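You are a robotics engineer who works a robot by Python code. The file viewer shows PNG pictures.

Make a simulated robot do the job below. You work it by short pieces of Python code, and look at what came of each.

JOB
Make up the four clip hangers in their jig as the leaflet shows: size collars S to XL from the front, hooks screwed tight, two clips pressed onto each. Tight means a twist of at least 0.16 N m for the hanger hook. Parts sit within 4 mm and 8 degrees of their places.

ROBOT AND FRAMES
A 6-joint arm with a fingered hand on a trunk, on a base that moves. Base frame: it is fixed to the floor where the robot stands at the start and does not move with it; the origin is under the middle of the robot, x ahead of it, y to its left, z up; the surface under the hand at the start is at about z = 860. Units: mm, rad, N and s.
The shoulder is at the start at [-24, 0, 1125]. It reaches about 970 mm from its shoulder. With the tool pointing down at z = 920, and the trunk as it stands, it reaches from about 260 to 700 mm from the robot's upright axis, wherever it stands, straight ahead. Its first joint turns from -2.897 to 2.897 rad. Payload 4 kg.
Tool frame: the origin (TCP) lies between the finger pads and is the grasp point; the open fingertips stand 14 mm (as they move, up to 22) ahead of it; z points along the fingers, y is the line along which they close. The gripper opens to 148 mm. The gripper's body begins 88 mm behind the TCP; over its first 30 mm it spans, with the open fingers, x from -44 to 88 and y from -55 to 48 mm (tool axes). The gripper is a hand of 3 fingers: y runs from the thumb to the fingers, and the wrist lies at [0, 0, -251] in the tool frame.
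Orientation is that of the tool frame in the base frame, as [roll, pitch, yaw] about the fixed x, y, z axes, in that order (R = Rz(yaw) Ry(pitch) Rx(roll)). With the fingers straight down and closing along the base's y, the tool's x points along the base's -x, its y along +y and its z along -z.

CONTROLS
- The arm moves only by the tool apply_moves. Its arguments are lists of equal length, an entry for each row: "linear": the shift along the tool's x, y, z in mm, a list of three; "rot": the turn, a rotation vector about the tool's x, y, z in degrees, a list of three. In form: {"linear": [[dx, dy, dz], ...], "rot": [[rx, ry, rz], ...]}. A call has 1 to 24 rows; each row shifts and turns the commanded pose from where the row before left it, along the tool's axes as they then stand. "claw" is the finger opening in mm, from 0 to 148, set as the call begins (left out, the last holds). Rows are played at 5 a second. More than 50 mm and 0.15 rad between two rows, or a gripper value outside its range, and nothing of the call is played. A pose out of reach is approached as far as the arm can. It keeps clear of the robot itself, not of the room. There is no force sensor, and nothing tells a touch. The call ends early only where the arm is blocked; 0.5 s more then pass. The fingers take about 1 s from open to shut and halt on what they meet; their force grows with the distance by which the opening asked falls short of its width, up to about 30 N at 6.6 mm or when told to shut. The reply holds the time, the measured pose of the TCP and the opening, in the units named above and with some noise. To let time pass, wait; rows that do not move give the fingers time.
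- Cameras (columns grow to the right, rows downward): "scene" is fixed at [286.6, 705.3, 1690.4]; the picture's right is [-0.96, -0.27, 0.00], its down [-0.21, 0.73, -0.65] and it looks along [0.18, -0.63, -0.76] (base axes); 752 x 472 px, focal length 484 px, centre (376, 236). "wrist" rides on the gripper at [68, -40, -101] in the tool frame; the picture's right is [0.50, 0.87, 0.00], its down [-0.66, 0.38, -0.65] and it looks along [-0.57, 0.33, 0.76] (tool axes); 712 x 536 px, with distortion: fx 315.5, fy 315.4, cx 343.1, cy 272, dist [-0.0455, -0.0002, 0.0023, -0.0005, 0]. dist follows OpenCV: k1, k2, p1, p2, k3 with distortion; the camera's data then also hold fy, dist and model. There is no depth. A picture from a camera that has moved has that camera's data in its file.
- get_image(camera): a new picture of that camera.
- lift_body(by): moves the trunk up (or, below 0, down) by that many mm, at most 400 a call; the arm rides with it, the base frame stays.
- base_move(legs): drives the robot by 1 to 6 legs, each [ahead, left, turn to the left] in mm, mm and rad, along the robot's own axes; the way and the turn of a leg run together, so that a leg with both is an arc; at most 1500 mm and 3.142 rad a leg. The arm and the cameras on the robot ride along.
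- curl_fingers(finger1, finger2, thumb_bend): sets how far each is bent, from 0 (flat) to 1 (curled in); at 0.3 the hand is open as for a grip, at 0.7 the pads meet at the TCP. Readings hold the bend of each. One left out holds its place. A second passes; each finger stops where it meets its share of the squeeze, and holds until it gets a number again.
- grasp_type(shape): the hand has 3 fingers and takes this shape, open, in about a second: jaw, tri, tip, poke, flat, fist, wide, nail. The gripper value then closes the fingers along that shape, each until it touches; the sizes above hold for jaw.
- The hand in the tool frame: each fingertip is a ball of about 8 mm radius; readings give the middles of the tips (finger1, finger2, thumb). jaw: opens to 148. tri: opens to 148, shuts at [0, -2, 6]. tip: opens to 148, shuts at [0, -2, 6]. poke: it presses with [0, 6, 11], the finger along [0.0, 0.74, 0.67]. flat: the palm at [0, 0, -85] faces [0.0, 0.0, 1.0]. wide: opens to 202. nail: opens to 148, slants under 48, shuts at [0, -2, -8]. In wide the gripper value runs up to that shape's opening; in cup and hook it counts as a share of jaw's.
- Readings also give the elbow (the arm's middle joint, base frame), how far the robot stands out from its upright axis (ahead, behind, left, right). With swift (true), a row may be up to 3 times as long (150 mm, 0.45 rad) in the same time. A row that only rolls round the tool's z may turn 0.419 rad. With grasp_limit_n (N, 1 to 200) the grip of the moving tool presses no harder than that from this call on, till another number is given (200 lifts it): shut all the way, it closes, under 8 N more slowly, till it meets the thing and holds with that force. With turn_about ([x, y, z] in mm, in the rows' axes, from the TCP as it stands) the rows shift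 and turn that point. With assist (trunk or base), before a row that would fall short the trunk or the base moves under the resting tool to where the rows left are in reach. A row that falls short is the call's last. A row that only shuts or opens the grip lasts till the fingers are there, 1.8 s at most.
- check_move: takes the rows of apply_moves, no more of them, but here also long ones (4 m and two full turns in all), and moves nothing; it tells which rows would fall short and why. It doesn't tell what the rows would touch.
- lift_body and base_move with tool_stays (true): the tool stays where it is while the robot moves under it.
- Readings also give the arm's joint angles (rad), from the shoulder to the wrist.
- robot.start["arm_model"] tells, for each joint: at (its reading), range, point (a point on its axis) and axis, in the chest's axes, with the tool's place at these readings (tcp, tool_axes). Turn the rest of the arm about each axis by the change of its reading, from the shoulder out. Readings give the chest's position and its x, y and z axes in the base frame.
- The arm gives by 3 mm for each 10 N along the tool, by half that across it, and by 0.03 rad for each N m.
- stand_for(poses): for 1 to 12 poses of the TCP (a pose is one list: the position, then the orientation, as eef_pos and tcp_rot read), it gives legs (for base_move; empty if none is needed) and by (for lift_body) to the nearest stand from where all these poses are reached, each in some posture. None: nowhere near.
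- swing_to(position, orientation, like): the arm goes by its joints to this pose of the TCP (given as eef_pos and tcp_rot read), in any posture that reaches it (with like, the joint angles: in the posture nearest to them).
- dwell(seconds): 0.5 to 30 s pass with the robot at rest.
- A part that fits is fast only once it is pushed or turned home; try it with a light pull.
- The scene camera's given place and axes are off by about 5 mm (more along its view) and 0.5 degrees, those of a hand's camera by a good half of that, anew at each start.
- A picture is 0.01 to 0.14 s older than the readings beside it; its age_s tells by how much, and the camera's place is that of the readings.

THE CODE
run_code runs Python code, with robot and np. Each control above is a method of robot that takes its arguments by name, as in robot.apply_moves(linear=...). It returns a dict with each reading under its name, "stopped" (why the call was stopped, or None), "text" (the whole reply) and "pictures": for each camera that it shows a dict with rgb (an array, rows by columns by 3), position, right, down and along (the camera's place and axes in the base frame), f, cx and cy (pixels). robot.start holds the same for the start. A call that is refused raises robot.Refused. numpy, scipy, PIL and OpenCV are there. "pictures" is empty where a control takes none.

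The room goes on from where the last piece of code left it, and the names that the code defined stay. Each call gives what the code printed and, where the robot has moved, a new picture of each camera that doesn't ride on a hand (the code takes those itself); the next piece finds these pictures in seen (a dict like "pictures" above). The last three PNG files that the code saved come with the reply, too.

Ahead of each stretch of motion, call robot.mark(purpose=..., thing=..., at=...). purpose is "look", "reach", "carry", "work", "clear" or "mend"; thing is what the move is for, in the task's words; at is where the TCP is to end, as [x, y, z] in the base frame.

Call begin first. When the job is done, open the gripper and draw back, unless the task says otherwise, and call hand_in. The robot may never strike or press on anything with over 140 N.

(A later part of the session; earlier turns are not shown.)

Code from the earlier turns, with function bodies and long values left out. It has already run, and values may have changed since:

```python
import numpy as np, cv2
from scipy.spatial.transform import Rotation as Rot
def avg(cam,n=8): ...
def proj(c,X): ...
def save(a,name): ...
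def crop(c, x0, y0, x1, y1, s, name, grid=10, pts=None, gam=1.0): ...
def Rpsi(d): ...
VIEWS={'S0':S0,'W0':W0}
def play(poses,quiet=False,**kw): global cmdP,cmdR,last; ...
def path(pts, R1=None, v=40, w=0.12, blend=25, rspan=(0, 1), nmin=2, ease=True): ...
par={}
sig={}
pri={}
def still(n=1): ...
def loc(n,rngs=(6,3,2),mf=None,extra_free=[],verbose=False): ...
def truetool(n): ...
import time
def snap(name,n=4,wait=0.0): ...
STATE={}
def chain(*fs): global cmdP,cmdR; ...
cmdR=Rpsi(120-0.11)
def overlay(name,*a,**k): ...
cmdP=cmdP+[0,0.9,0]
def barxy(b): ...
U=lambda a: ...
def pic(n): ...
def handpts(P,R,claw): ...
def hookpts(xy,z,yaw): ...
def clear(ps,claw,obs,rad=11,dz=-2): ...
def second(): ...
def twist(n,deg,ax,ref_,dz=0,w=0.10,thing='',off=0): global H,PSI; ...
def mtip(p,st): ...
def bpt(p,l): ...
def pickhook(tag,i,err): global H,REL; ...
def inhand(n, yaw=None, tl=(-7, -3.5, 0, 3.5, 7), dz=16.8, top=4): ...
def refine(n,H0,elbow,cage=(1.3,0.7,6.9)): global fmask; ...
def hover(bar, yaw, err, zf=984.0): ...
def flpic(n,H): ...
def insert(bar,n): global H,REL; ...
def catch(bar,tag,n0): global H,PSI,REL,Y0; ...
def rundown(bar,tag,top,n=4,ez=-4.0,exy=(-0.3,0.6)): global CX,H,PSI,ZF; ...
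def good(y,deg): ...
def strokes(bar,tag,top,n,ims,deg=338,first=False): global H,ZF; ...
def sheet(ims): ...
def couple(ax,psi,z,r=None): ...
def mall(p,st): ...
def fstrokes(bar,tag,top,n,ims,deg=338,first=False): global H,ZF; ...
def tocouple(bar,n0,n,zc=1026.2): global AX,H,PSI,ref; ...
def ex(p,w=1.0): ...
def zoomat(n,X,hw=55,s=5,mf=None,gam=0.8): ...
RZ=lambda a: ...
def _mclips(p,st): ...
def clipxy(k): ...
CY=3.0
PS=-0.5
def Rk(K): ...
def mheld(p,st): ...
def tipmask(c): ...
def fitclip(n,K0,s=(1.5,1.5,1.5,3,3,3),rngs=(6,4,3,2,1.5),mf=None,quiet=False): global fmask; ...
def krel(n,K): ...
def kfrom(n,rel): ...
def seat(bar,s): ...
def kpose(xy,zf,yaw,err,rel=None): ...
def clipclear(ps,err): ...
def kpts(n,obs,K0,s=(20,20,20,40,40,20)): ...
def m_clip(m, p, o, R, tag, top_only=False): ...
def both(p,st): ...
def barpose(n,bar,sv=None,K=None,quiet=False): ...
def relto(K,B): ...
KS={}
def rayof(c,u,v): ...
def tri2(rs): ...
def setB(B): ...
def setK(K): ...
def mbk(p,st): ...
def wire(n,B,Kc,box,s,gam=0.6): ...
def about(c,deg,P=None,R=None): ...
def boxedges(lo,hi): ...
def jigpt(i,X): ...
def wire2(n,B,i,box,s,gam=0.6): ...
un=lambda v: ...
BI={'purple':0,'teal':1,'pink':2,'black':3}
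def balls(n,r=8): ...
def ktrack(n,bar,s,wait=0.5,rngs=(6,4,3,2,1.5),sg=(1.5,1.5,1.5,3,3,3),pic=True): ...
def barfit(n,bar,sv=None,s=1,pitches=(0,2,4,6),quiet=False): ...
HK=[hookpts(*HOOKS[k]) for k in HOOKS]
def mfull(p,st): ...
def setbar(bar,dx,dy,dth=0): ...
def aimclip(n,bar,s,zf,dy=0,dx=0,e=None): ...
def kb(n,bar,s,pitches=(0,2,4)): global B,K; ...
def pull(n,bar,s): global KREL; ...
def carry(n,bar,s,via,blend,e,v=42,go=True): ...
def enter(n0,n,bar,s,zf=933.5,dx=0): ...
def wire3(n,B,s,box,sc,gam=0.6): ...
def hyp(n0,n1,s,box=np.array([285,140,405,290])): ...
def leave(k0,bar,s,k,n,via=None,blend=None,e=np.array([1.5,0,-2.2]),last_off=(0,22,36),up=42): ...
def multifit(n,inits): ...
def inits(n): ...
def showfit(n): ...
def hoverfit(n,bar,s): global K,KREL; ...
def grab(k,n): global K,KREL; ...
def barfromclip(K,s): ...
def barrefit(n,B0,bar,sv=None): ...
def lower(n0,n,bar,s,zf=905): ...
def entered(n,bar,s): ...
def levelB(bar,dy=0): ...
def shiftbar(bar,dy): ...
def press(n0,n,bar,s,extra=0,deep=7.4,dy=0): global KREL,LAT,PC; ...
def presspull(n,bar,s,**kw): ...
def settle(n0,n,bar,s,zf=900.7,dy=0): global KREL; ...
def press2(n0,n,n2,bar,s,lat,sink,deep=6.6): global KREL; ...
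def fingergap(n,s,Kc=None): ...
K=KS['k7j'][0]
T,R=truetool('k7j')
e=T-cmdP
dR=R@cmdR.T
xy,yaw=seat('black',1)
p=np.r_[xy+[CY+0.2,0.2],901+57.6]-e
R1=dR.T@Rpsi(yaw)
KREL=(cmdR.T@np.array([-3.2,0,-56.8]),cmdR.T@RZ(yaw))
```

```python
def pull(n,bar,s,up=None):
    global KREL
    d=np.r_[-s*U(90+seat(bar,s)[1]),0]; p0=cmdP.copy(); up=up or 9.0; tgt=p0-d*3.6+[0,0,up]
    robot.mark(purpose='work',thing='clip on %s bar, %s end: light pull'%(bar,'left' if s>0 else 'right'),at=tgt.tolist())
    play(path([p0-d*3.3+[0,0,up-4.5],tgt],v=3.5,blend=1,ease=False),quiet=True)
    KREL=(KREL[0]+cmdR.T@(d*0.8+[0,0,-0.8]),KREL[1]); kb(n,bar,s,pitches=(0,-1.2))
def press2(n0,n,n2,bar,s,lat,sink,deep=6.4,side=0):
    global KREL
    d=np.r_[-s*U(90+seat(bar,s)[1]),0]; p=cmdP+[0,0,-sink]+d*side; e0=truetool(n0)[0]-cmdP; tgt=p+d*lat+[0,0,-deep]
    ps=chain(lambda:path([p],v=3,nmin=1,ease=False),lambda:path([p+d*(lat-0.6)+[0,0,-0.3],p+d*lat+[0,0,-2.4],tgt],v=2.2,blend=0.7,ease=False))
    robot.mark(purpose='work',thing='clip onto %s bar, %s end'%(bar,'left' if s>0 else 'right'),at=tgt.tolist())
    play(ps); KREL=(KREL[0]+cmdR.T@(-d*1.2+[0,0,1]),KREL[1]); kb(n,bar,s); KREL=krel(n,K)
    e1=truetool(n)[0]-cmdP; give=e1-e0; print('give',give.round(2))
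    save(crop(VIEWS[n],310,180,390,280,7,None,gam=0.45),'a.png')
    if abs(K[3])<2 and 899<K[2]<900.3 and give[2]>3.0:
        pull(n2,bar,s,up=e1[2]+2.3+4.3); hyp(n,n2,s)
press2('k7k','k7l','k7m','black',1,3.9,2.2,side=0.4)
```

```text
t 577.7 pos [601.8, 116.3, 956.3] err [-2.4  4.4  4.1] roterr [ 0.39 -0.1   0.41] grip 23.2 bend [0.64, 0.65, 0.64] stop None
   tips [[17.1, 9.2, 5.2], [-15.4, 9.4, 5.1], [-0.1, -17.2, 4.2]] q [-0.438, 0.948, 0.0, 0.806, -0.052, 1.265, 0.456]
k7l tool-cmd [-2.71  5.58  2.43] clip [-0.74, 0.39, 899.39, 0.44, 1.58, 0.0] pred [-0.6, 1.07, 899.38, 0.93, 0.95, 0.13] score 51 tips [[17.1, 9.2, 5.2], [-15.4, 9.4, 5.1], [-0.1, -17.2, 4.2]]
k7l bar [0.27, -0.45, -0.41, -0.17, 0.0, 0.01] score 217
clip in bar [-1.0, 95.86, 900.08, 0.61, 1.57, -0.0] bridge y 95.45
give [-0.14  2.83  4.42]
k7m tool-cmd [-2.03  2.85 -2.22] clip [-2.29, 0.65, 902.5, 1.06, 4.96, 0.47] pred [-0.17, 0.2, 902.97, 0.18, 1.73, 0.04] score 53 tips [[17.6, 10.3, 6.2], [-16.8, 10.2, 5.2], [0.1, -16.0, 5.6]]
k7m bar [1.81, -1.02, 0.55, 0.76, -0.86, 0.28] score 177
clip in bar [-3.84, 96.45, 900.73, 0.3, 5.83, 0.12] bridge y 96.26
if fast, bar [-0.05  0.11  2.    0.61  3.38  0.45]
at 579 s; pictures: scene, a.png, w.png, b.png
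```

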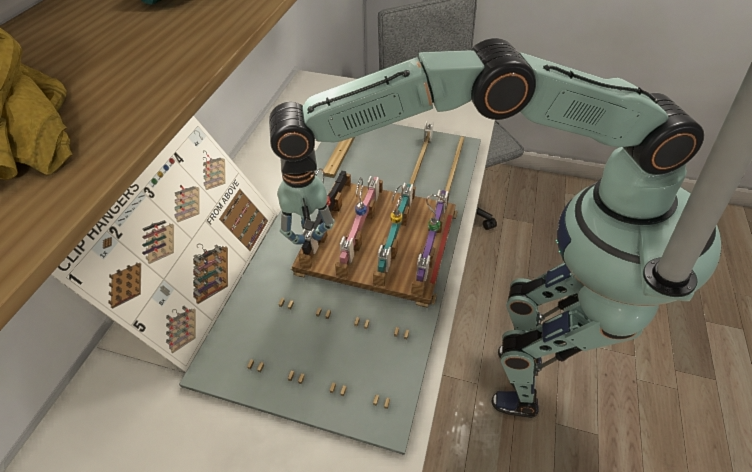

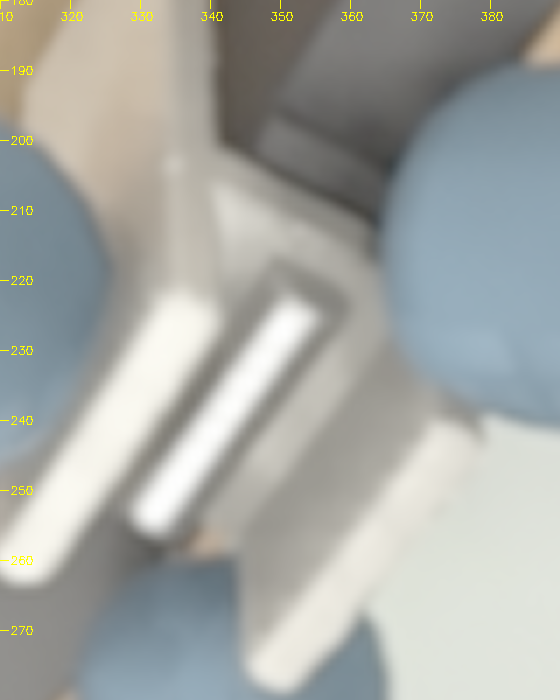

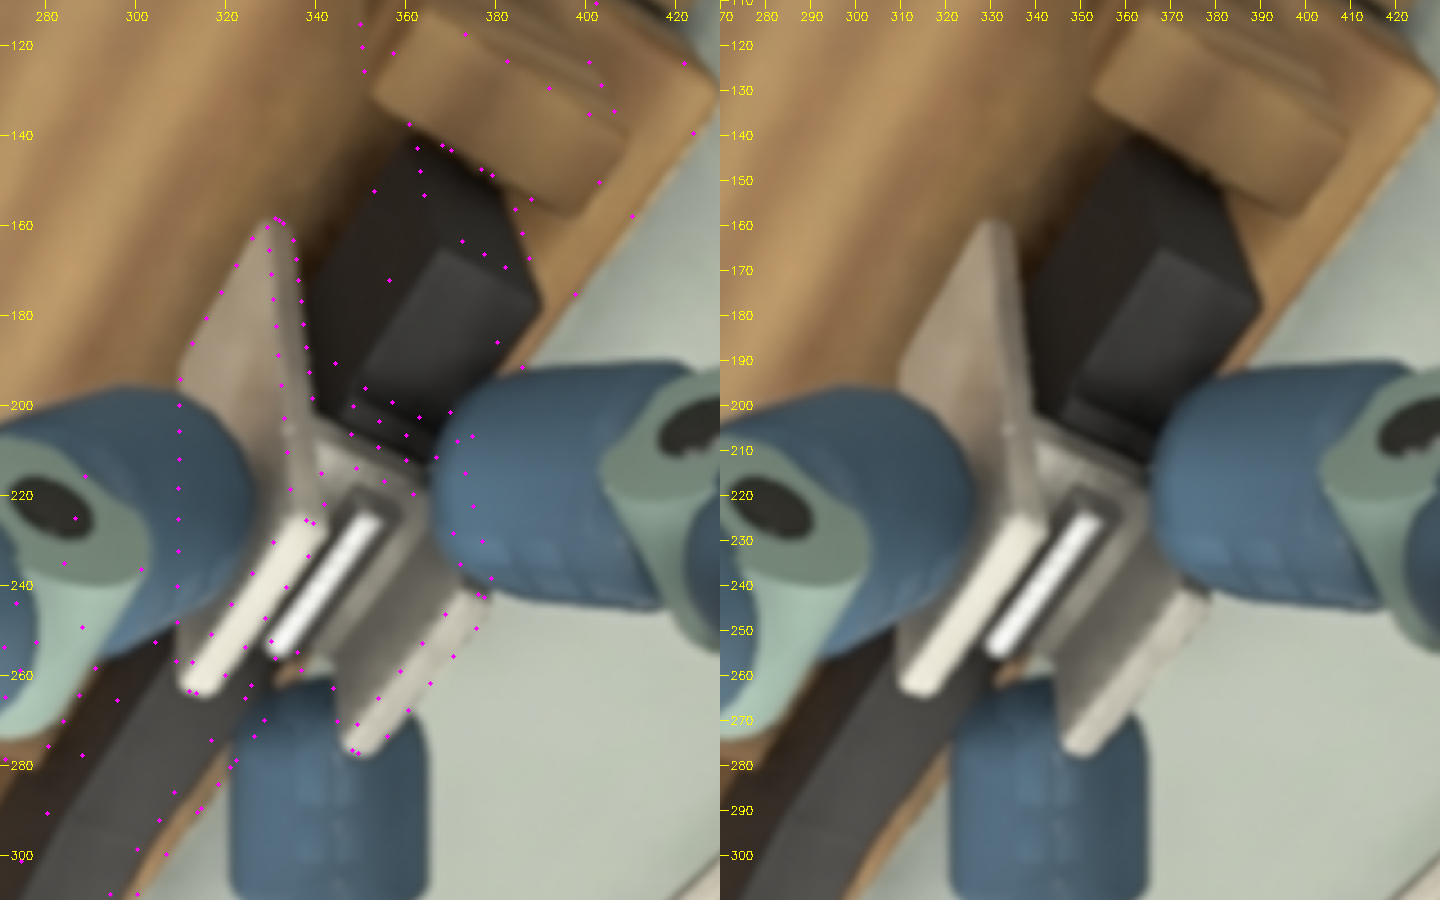

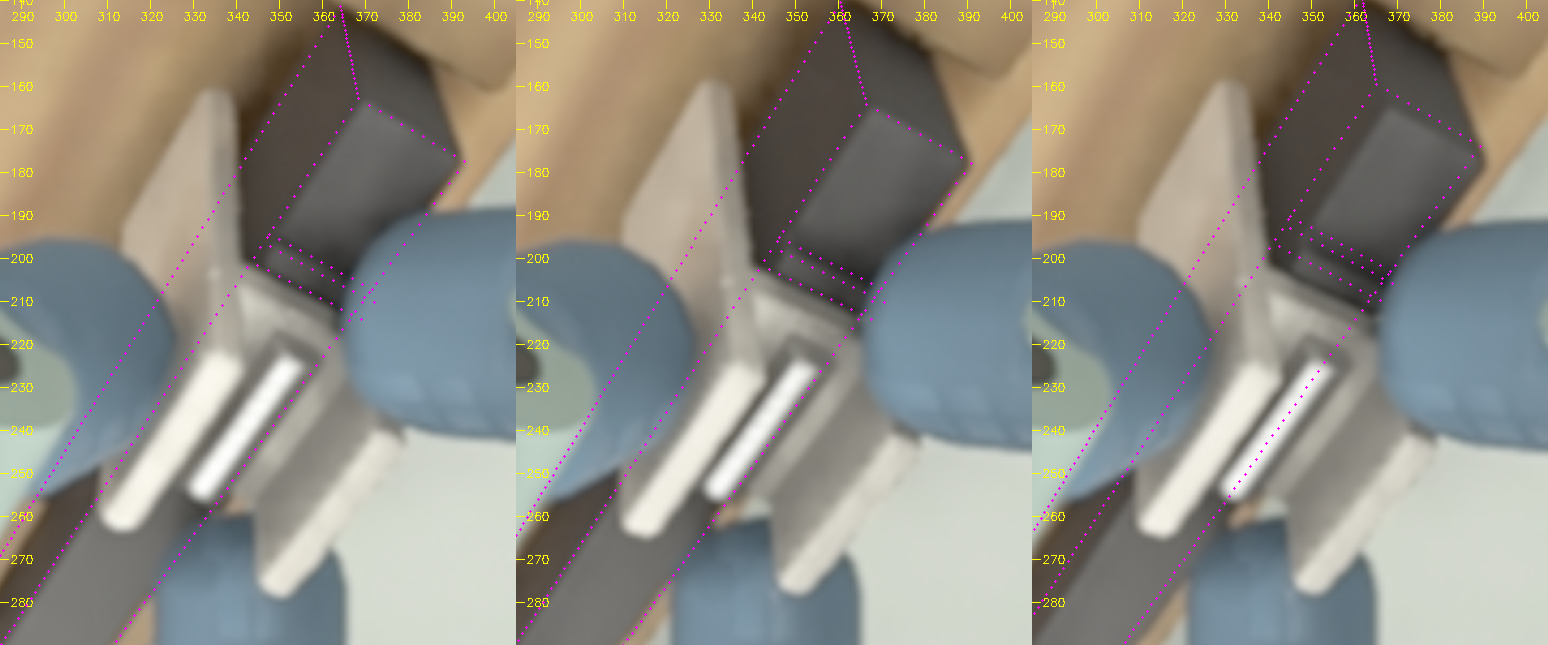

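```python
def leave(k0,bar,s,k,n,via=None,blend=None,e=np.array([1.5,0,-2.2]),last_off=(0,22,36),up=42,dx=-0.3):
    STATE[k0]='on'; STATE['placed']=STATE['placed']+((bar,s),); setbar(bar,0,-0.5*s)
    dz=K[2]-900.0; p=cmdP+[dx,0,-dz]
    h=np.r_[clipxy(k)+[CY,0],960]-e
    via=via or []
    def mkp(): return path([cmdP+[0,0,up]]+via+[h+last_off,h],Rpsi(PS-0.3),v=45,blend=blend or [20]+[45]*len(via)+[25])
    ps=chain(lambda:path([p],v=4,nmin=1,ease=False),mkp)[1:]
    cl=clear(ps,42,HK); print(len(ps),'hook clearance',cl.min(0),np.array([q[0] for q in ps]).round(0).tolist())
    assert cl.min()>10
    robot.mark(purpose='clear',thing='clip on %s bar'%bar,at=p.tolist())
    play(path([p],v=4,nmin=1,ease=False),quiet=True)
    robot.mark(purpose='reach',thing='clip',at=h.tolist())
    play(still(1)+ps,claw=42)
    c=snap(n+'a',6,0.3)
    for a in ('x','y','th'): pri['k'+k+a]=par['k'+k+a]; sig['k'+k+a]=0.6
    loc(n+'a',(6,4,3,2),mf=mfull,extra_free=['k%sx'%k,'k%sy'%k,'k%sth'%k]); T,R=truetool(n+'a')
    print('tool-cmd',(T-cmdP).round(2),'hand-clip',(T[:2]-clipxy(k)).round(2),'yaw',round(par['k%sth'%k],2),np.degrees(Rot.from_matrix(R@cmdR.T).as_rotvec()).round(2))
    save(overlay(n+'a',(200,20,520,380),3,None,mf=mfull),'a.png')
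leave('B2','black',1,'B3','k8',via=[[484,112,1080],[482,-30,1080]],blend=[18,45,50,25],e=np.array([1.3,0.3,-2.8]),dx=-1.6)
```

```text
17 hook clearance [79.1 28.2 29.9 25.3] [[603.0, 115.0, 971.0], [597.0, 115.0, 1002.0], [561.0, 114.0, 1028.0], [524.0, 113.0, 1053.0], [491.0, 97.0, 1075.0], [483.0, 55.0, 1080.0], [483.0, 10.0, 1080.0], [480.0, -34.0, 1076.0], [476.0, -78.0, 1067.0], [471.0, -121.0, 1056.0], [466.0, -163.0, 1044.0], [461.0, -206.0, 1033.0], [456.0, -249.0, 1021.0], [451.0, -292.0, 1010.0], [447.0, -333.0, 993.0], [446.0, -349.0, 972.0], [446.0, -355.0, 963.0]]
t 584.3 pos [447.5, -355.7, 960.7] err [ 1.3 -0.9 -2.1] roterr [ 0.17 -0.04  0.35] grip 42.7 bend [0.59, 0.59, 0.58] stop None
   tips [[25.2, 13.8, 5.8], [-24.4, 14.6, 6.0], [0.6, -29.0, 6.2]] q [0.387, 0.438, 0.0, 1.772, 0.072, 0.81, -0.428]
tool-cmd [ 1.21 -1.38 -3.42] hand-clip [ 3.17 -1.7 ] yaw -0.24 [ 0.17 -0.01  0.48]
at 584 s; pictures: scene, a.png
```

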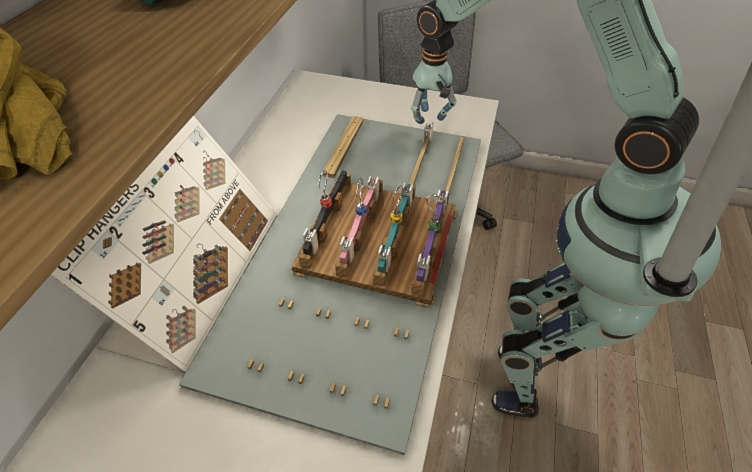

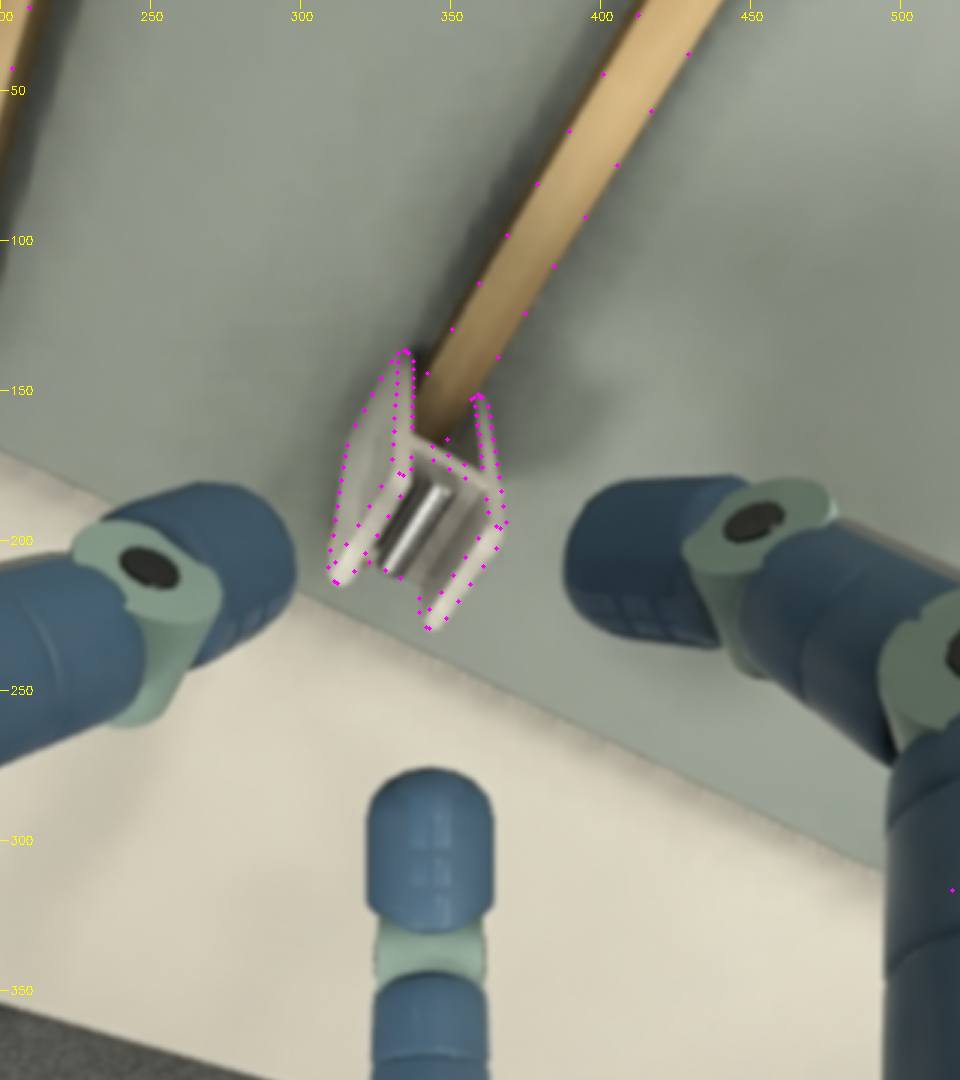

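```python
def grab(k,n,hz=57.5):
    global K,KREL
    T,R=truetool(n+'a'); e=T-cmdP; dR=np.degrees(Rot.from_matrix(R@cmdR.T).as_rotvec())
    yaw=par['k%sth'%k]+par['matth']
    p=np.r_[clipxy(k)+CY*U(yaw),par['kz']+hz]-e; R1=Rpsi(yaw-dR[2])
    robot.mark(purpose='reach',thing='clip',at=p.tolist())
    play(path([np.r_[p[:2],cmdP[2]-12],p],R1,v=14,blend=8),quiet=True)
    play(still(1),claw=0,grasp_limit_n=7)
    STATE[k]='hand'; c=snap(n+'b',6,0.2); K0=np.r_[clipxy(k),par['kz']+1,0,0,yaw]
    hull=cv2.convexHull(np.int32(proj(c,np.array([[x,y,z] for x in (-13,13) for y in (-14,14) for z in (-2,58)])+K0[:3]))); c['mask']=[hull[:,0]]
    loc(n+'b',(5,3,2),mf=mfull); KREL=krel(n+'b',K0)
    K,sc=multifit(n+'b',inits(n+'b')); KREL=krel(n+'b',K); print('clip-rail',(K-K0).round(2).tolist(),round(sc),KREL[0].round(2))
grab('B3','k8')
if np.abs(K[3:5]).max()<4:
    carry('k8','black',-1,lambda p:[p+[-50,-100,13],p+[-2,-5,14]],[30,50,12],(-0.6,2.3,-2.2),v=42)
    save(np.hstack([wire3('k8c',levelB('black',d),-1,np.array([310,120,390,205]),6,gam=0.45) for d in (-1,0,1.0)]),'a.png')
```

```text
t 587.1 pos [446.9, -351.6, 928.5] err [ 0.8  1.5 -2.2] roterr [0.   0.03 0.33] grip 25.0 bend [0.66, 0.63, 0.63] stop None
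   tips [[15.4, 7.6, 4.9], [-18.2, 9.9, 4.8], [0.7, -18.3, 4.8]] q [0.377, 0.49, 0.0, 1.796, 0.075, 0.735, -0.415]
clip-rail [-0.86, -0.2, 0.1, 0.25, 1.49, -2.48] 57 [-1.05 -3.89 56.03]
12 clip, finger clearance (np.float64(63.3), np.float64(32.2))
[[446.0, -353.0, 941.0], [448.0, -350.0, 968.0], [463.0, -324.0, 987.0], [482.0, -291.0, 994.0], [500.0, -259.0, 1000.0], [519.0, -227.0, 1007.0], [537.0, -195.0, 1013.0], [555.0, -162.0, 1017.0], [573.0, -128.0, 1019.0], [590.0, -95.0, 1019.0], [599.0, -75.0, 1013.0], [600.0, -72.0, 1005.0]]
t 590.0 pos [599.9, -71.1, 1003.3] err [-0.6  0.9 -2. ] roterr [ 0.15 -0.28  0.45] grip 24.2 bend [0.66, 0.63, 0.64] stop None
   tips [[14.3, 8.7, 5.5], [-18.3, 11.3, 4.9], [0.3, -18.7, 4.7]] q [-0.166, 0.661, 0.0, 1.201, -0.031, 1.121, 0.143]
k8c tool-cmd [-1.36  1.87 -2.46] bar-slot [-0.39 -0.44] 0.02 clip [0.89, -0.46, 946.39, 0.22, -0.96, -1.12] pred [-0.21, -0.52, 946.73, -0.02, -0.2, 0.09] score 62
   refit [0.94, -0.48, 946.33, 0.25, -0.99, -1.06] 63
at 590 s; pictures: scene, w.png, a.png
```

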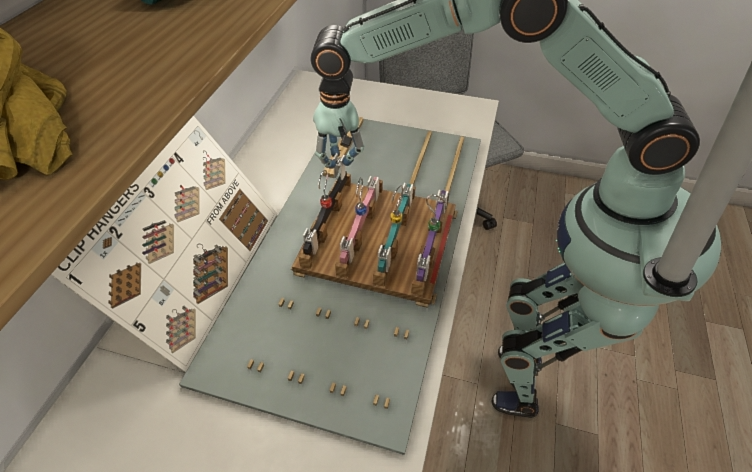

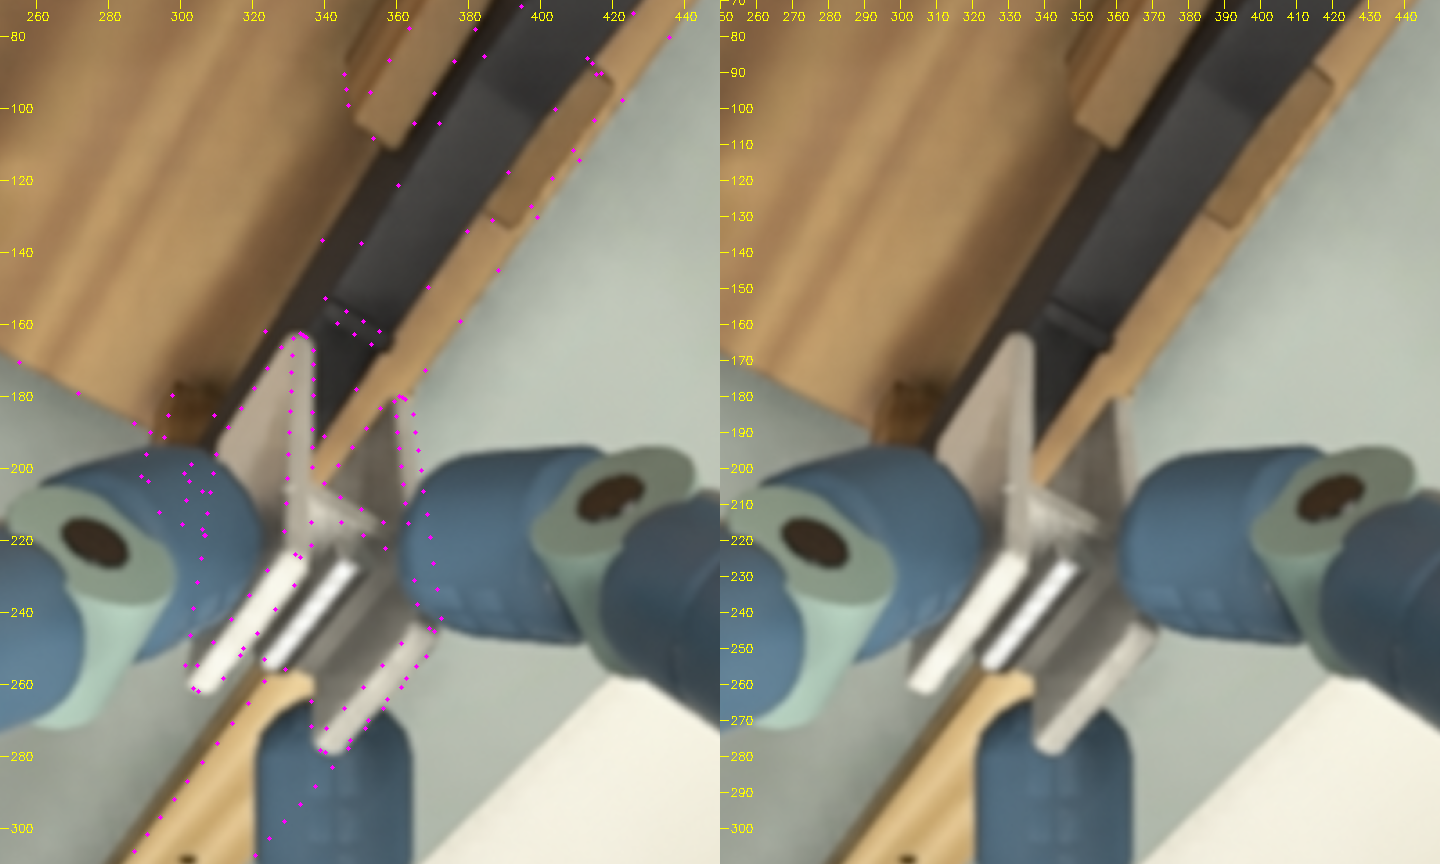

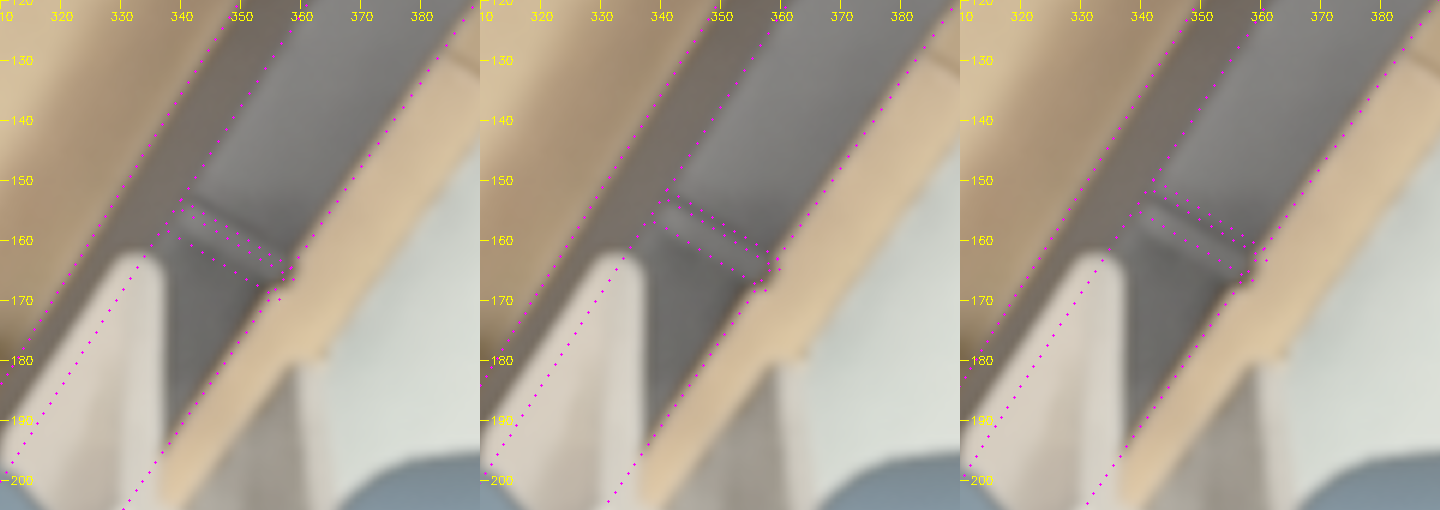

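```python
B=enter('k8c','k8x','black',-1)
if entered('k8x','black',-1):
    B=lower('k8x','k8d','black',-1,zf=904.5); KS['k8d']=(K,levelB('black')); print(fingergap('k8d',-1).round(1))
    save(np.hstack([wire3('k8d',levelB('black',d),-1,np.array([295,170,385,285]),5.5,gam=0.45) for d in (-1,0,1.0)]),'a.png')
```

```text
k8x tool-cmd [-1.72  1.82 -2.33] bar-slot [-0.36 -0.44] 0.04 clip [-0.57, -0.75, 933.58, -1.02, 0.39, 0.26] pred [-0.35, -0.04, 933.62, 0.01, -0.07, -0.11] score 65
   refit [-0.68, -0.64, 933.84, -1.09, 0.4, 0.23] 66
k8x bar [-0.4, -0.08, 1.42, 0.2, -0.41, 0.16] score 213
k8d tool-cmd [-1.38  1.84 -2.28] bar-slot [-0.32 -0.42] 0.09 clip [0.06, 0.13, 904.49, 0.15, 0.24, 0.56] pred [0.04, -0.13, 904.57, -0.13, 0.18, 0.2] score 50
   refit [0.07, 0.12, 904.36, 0.25, 0.35, 0.62] 51
k8d bar [-0.17, -0.03, 0.54, 0.07, -0.48, 0.24] score 215
[[ 11.6  19.1  48.6]
 [ 15.7 -19.   49.6]
 [-19.9   0.5  49.1]]
at 592 s; pictures: scene, w.png, a.png
```

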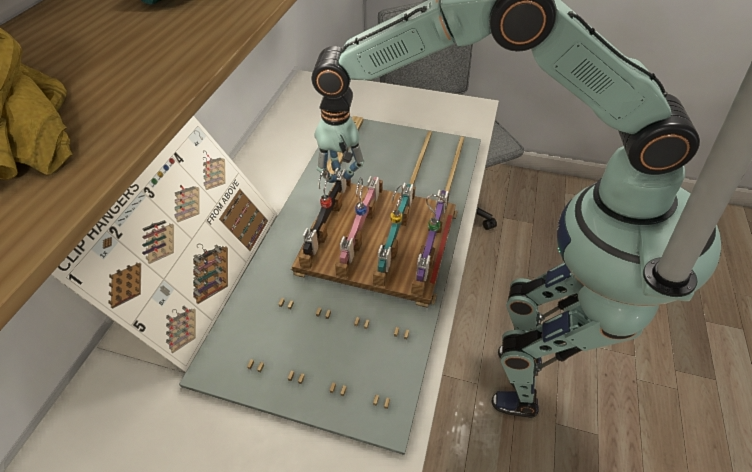

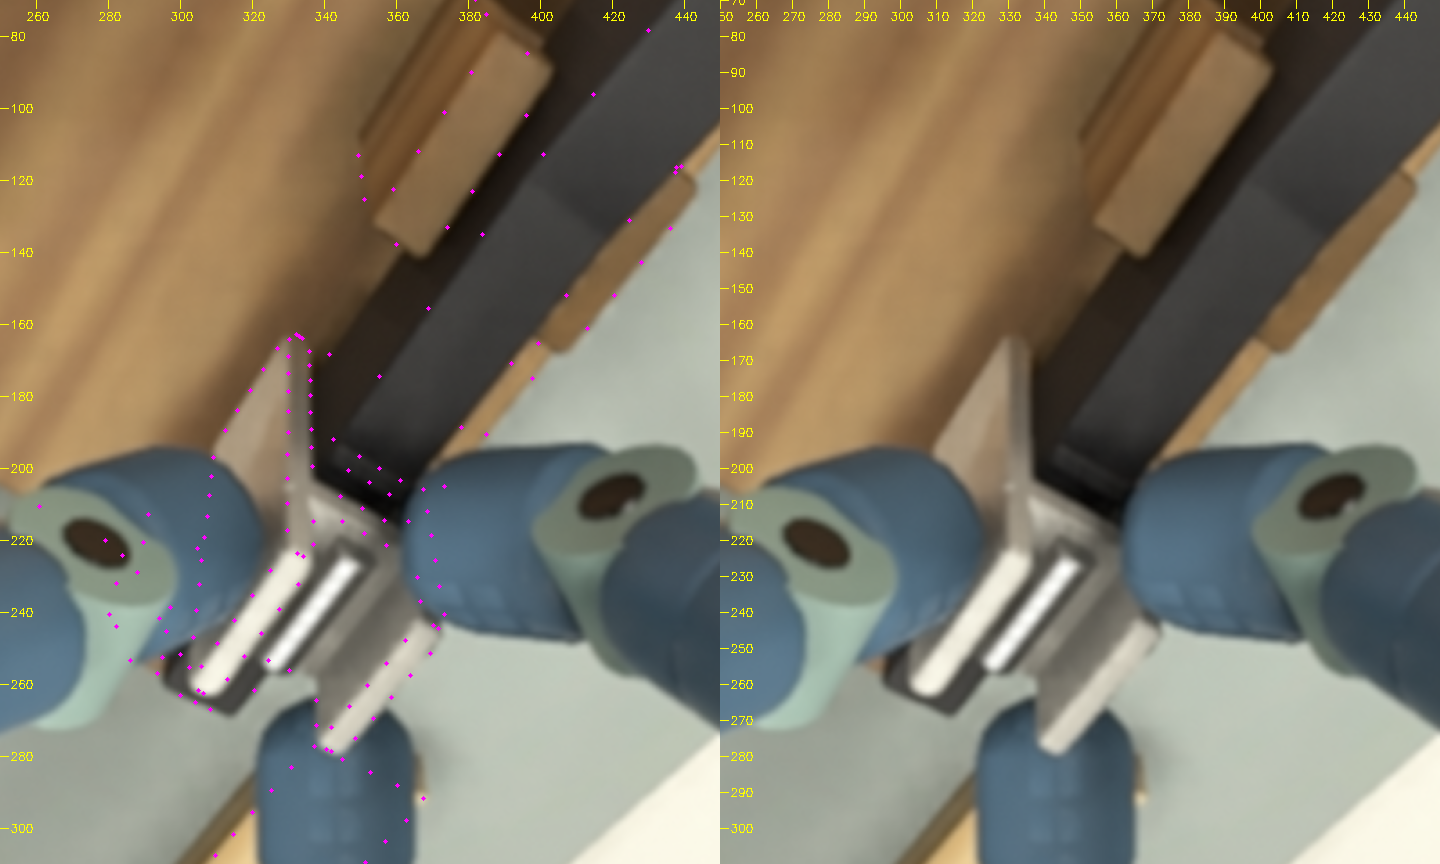

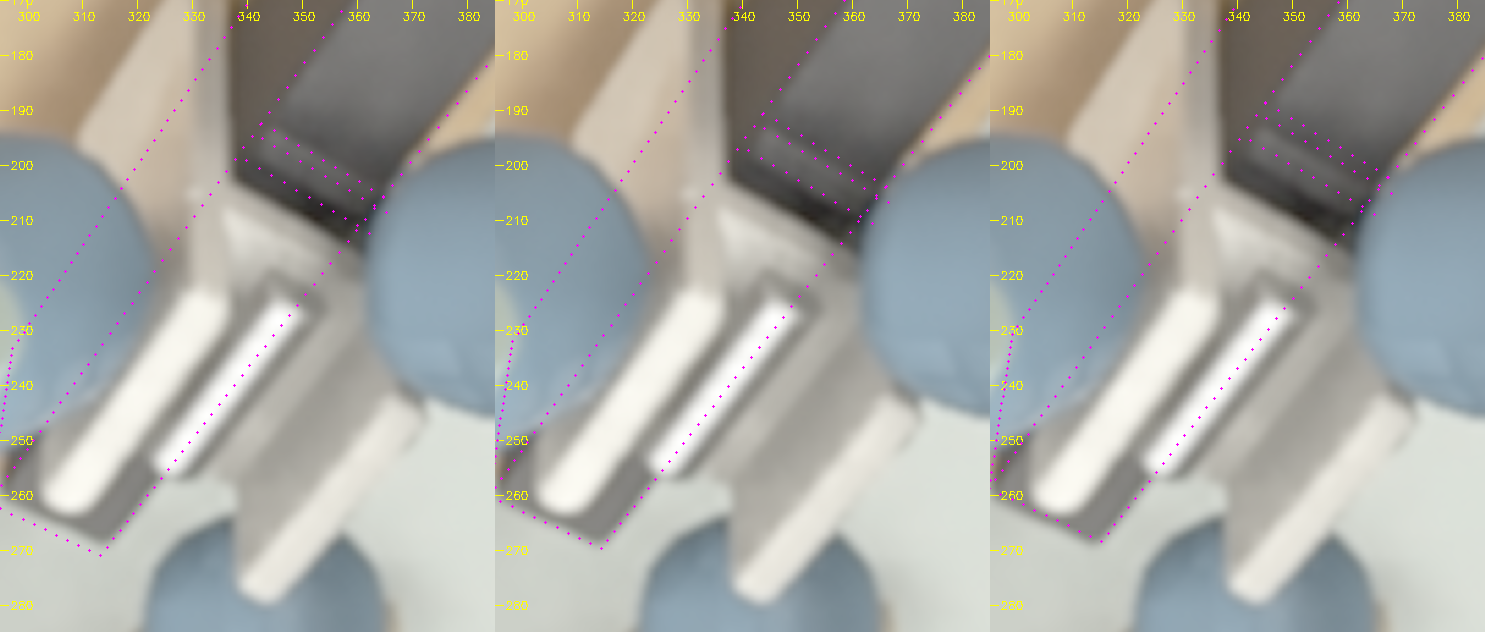

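```python
press2('k8d','k8e','k8f','black',-1,5.5,3.7,deep=6.8)
```

```text
t 594.3 pos [600.8, -67.0, 957.3] err [-0.  -0.8  4.6] roterr [-0.1 -0.2  0.6] grip 25.9 bend [0.66, 0.63, 0.63] stop None
   tips [[12.7, 7.8, 5.1], [-18.8, 10.8, 4.8], [0.3, -18.7, 4.7]] q [-0.168, 0.728, 0.0, 1.222, -0.021, 1.042, 0.124]
k8e tool-cmd [-0.98 -0.13  1.98] clip [0.09, 1.68, 899.48, 0.29, 0.46, -0.03] pred [0.69, 2.3, 899.12, 0.1, 0.17, 0.68] score 53 tips [[12.7, 7.8, 5.1], [-18.8, 10.8, 4.8], [0.3, -18.7, 4.7]]
k8e bar [0.07, 1.33, 0.37, 0.83, 0.23, 0.13] score 204
clip in bar [-0.15, -94.85, 900.49, -0.54, 0.23, -0.17] bridge y -94.49
give [ 0.4  -1.97  4.26]
k8f tool-cmd [-1.43  2.6  -3.04] clip [0.02, 1.11, 902.04, -0.54, 0.2, -0.05] pred [-0.54, 1.74, 902.24, 0.43, 0.62, -0.02] score 52 tips [[13.5, 8.7, 5.1], [-17.9, 10.7, 4.9], [0.3, -18.7, 4.7]]
k8f bar [0.46, 0.23, 0.9, -1.14, -0.47, -0.23] score 214
clip in bar [-0.18, -93.85, 899.27, 0.61, 0.66, 0.19] bridge y -94.25
if fast, bar [-0.12 -0.37  1.18 -0.83 -0.26 -0.01]
at 595 s; pictures: scene, a.png, w.png, b.png
```

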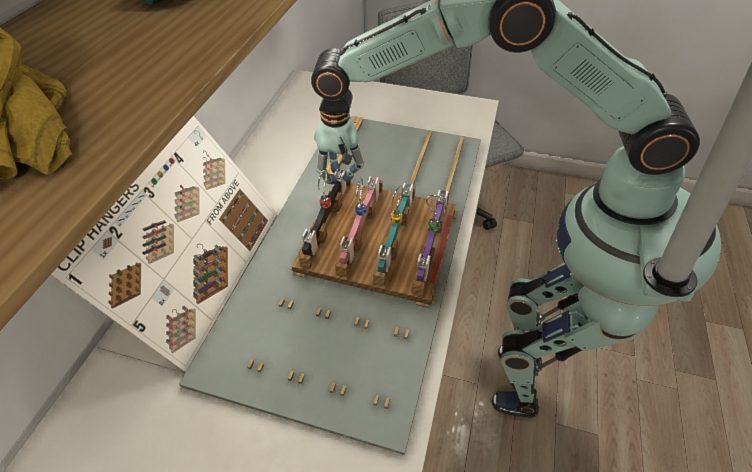

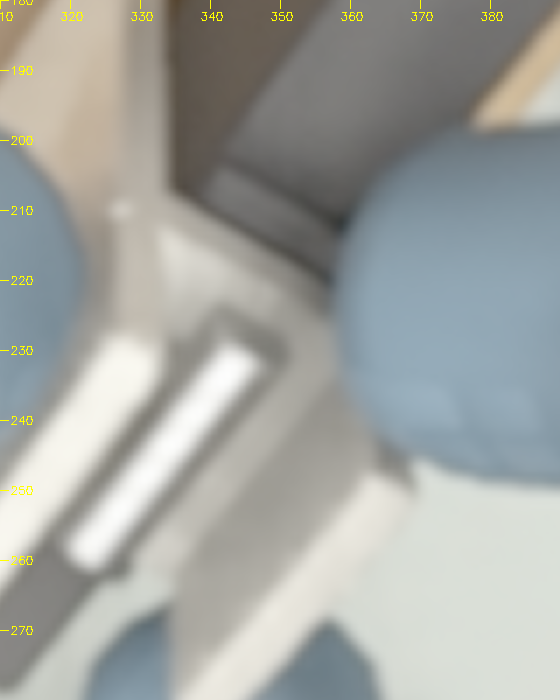

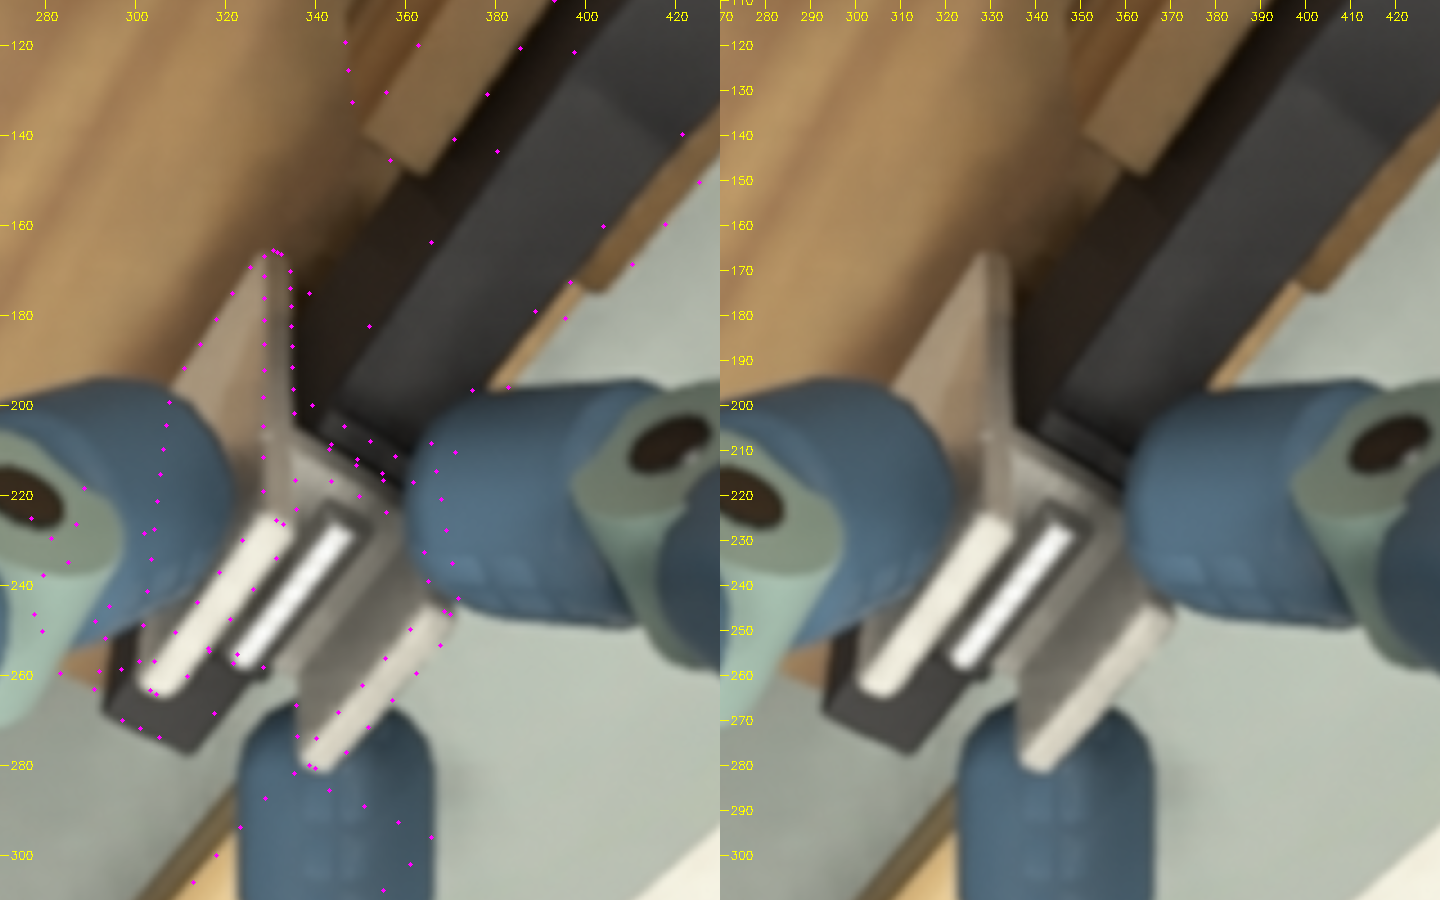

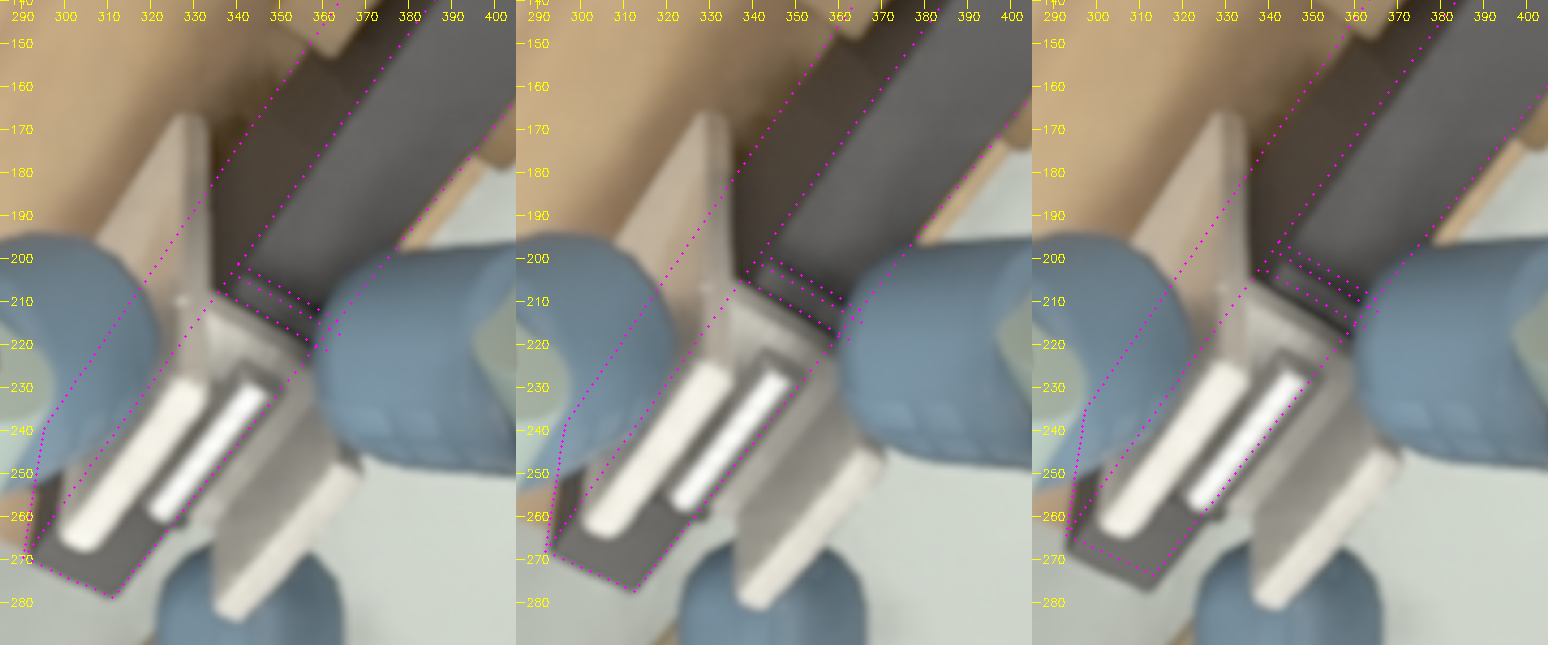

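```python
STATE['B3']='on'; STATE['placed']=STATE['placed']+(('black',-1),); setbar('black',0,0.3)
p=cmdP+[0,0,-(K[2]-899.8)]; h=np.array([420,-220,1080.])
ps=chain(lambda:path([p],v=4,nmin=1,ease=False),lambda:path([cmdP+[0,0,45],[530,-150,1035],h],Rpsi(0),v=42,blend=[20,40]))[1:]
cl=clear(ps,50,HK); print(cl.min(0),np.array([q[0] for q in ps]).round(0).tolist()); assert cl.min()>10
robot.mark(purpose='clear',thing='finished hangers',at=h.tolist())
play(path([p],v=4,nmin=1,ease=False),quiet=True)
play(still(1)+ps,claw=50)
time.sleep(1.0)
S=avg('scene',12); S['st']=dict(STATE); VIEWS['s_end']=S
o=[]
for bar in BI:
    setbar(bar,0,0); B=barfit('s_end',bar,None,pitches=(0,2,-2))
save(crop(S,275,150,475,320,7,None,grid=0),'a.png')
save(overlay('s_end',(275,150,475,320),7,None,mf=mfull),'b.png')
```

```text
[177.5 123.8  69.   26.9] [[601.0, -70.0, 969.0], [599.0, -71.0, 996.0], [579.0, -94.0, 1013.0], [556.0, -121.0, 1024.0], [531.0, -146.0, 1034.0], [503.0, -167.0, 1046.0], [474.0, -186.0, 1058.0], [445.0, -204.0, 1070.0], [427.0, -216.0, 1077.0], [420.0, -220.0, 1080.0]]
t 599.2 pos [418.2, -220.1, 1078.2] err [-1.8 -0.1 -1.8] roterr [ 0.   -0.26  0.41] grip 50.3 bend [0.56, 0.57, 0.57] stop None
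   tips [[28.6, 16.9, 6.4], [-28.9, 16.4, 6.0], [0.6, -33.0, 6.1]] q [0.12, 0.124, 0.0, 1.871, 0.019, 1.011, -0.138]
s_end bar [1.12, 0.62, 2.08, 0.71, -2.4, 0.54] score 175
s_end bar [-0.26, -1.61, -0.42, -0.46, 0.12, -0.01] score 190
s_end bar [-0.54, -0.92, 0.39, -0.5, 0.32, 0.22] score 175
s_end bar [0.12, -0.5, 0.38, -0.16, -0.12, -0.16] score 179
at 599 s; pictures: scene, a.png, b.png
```

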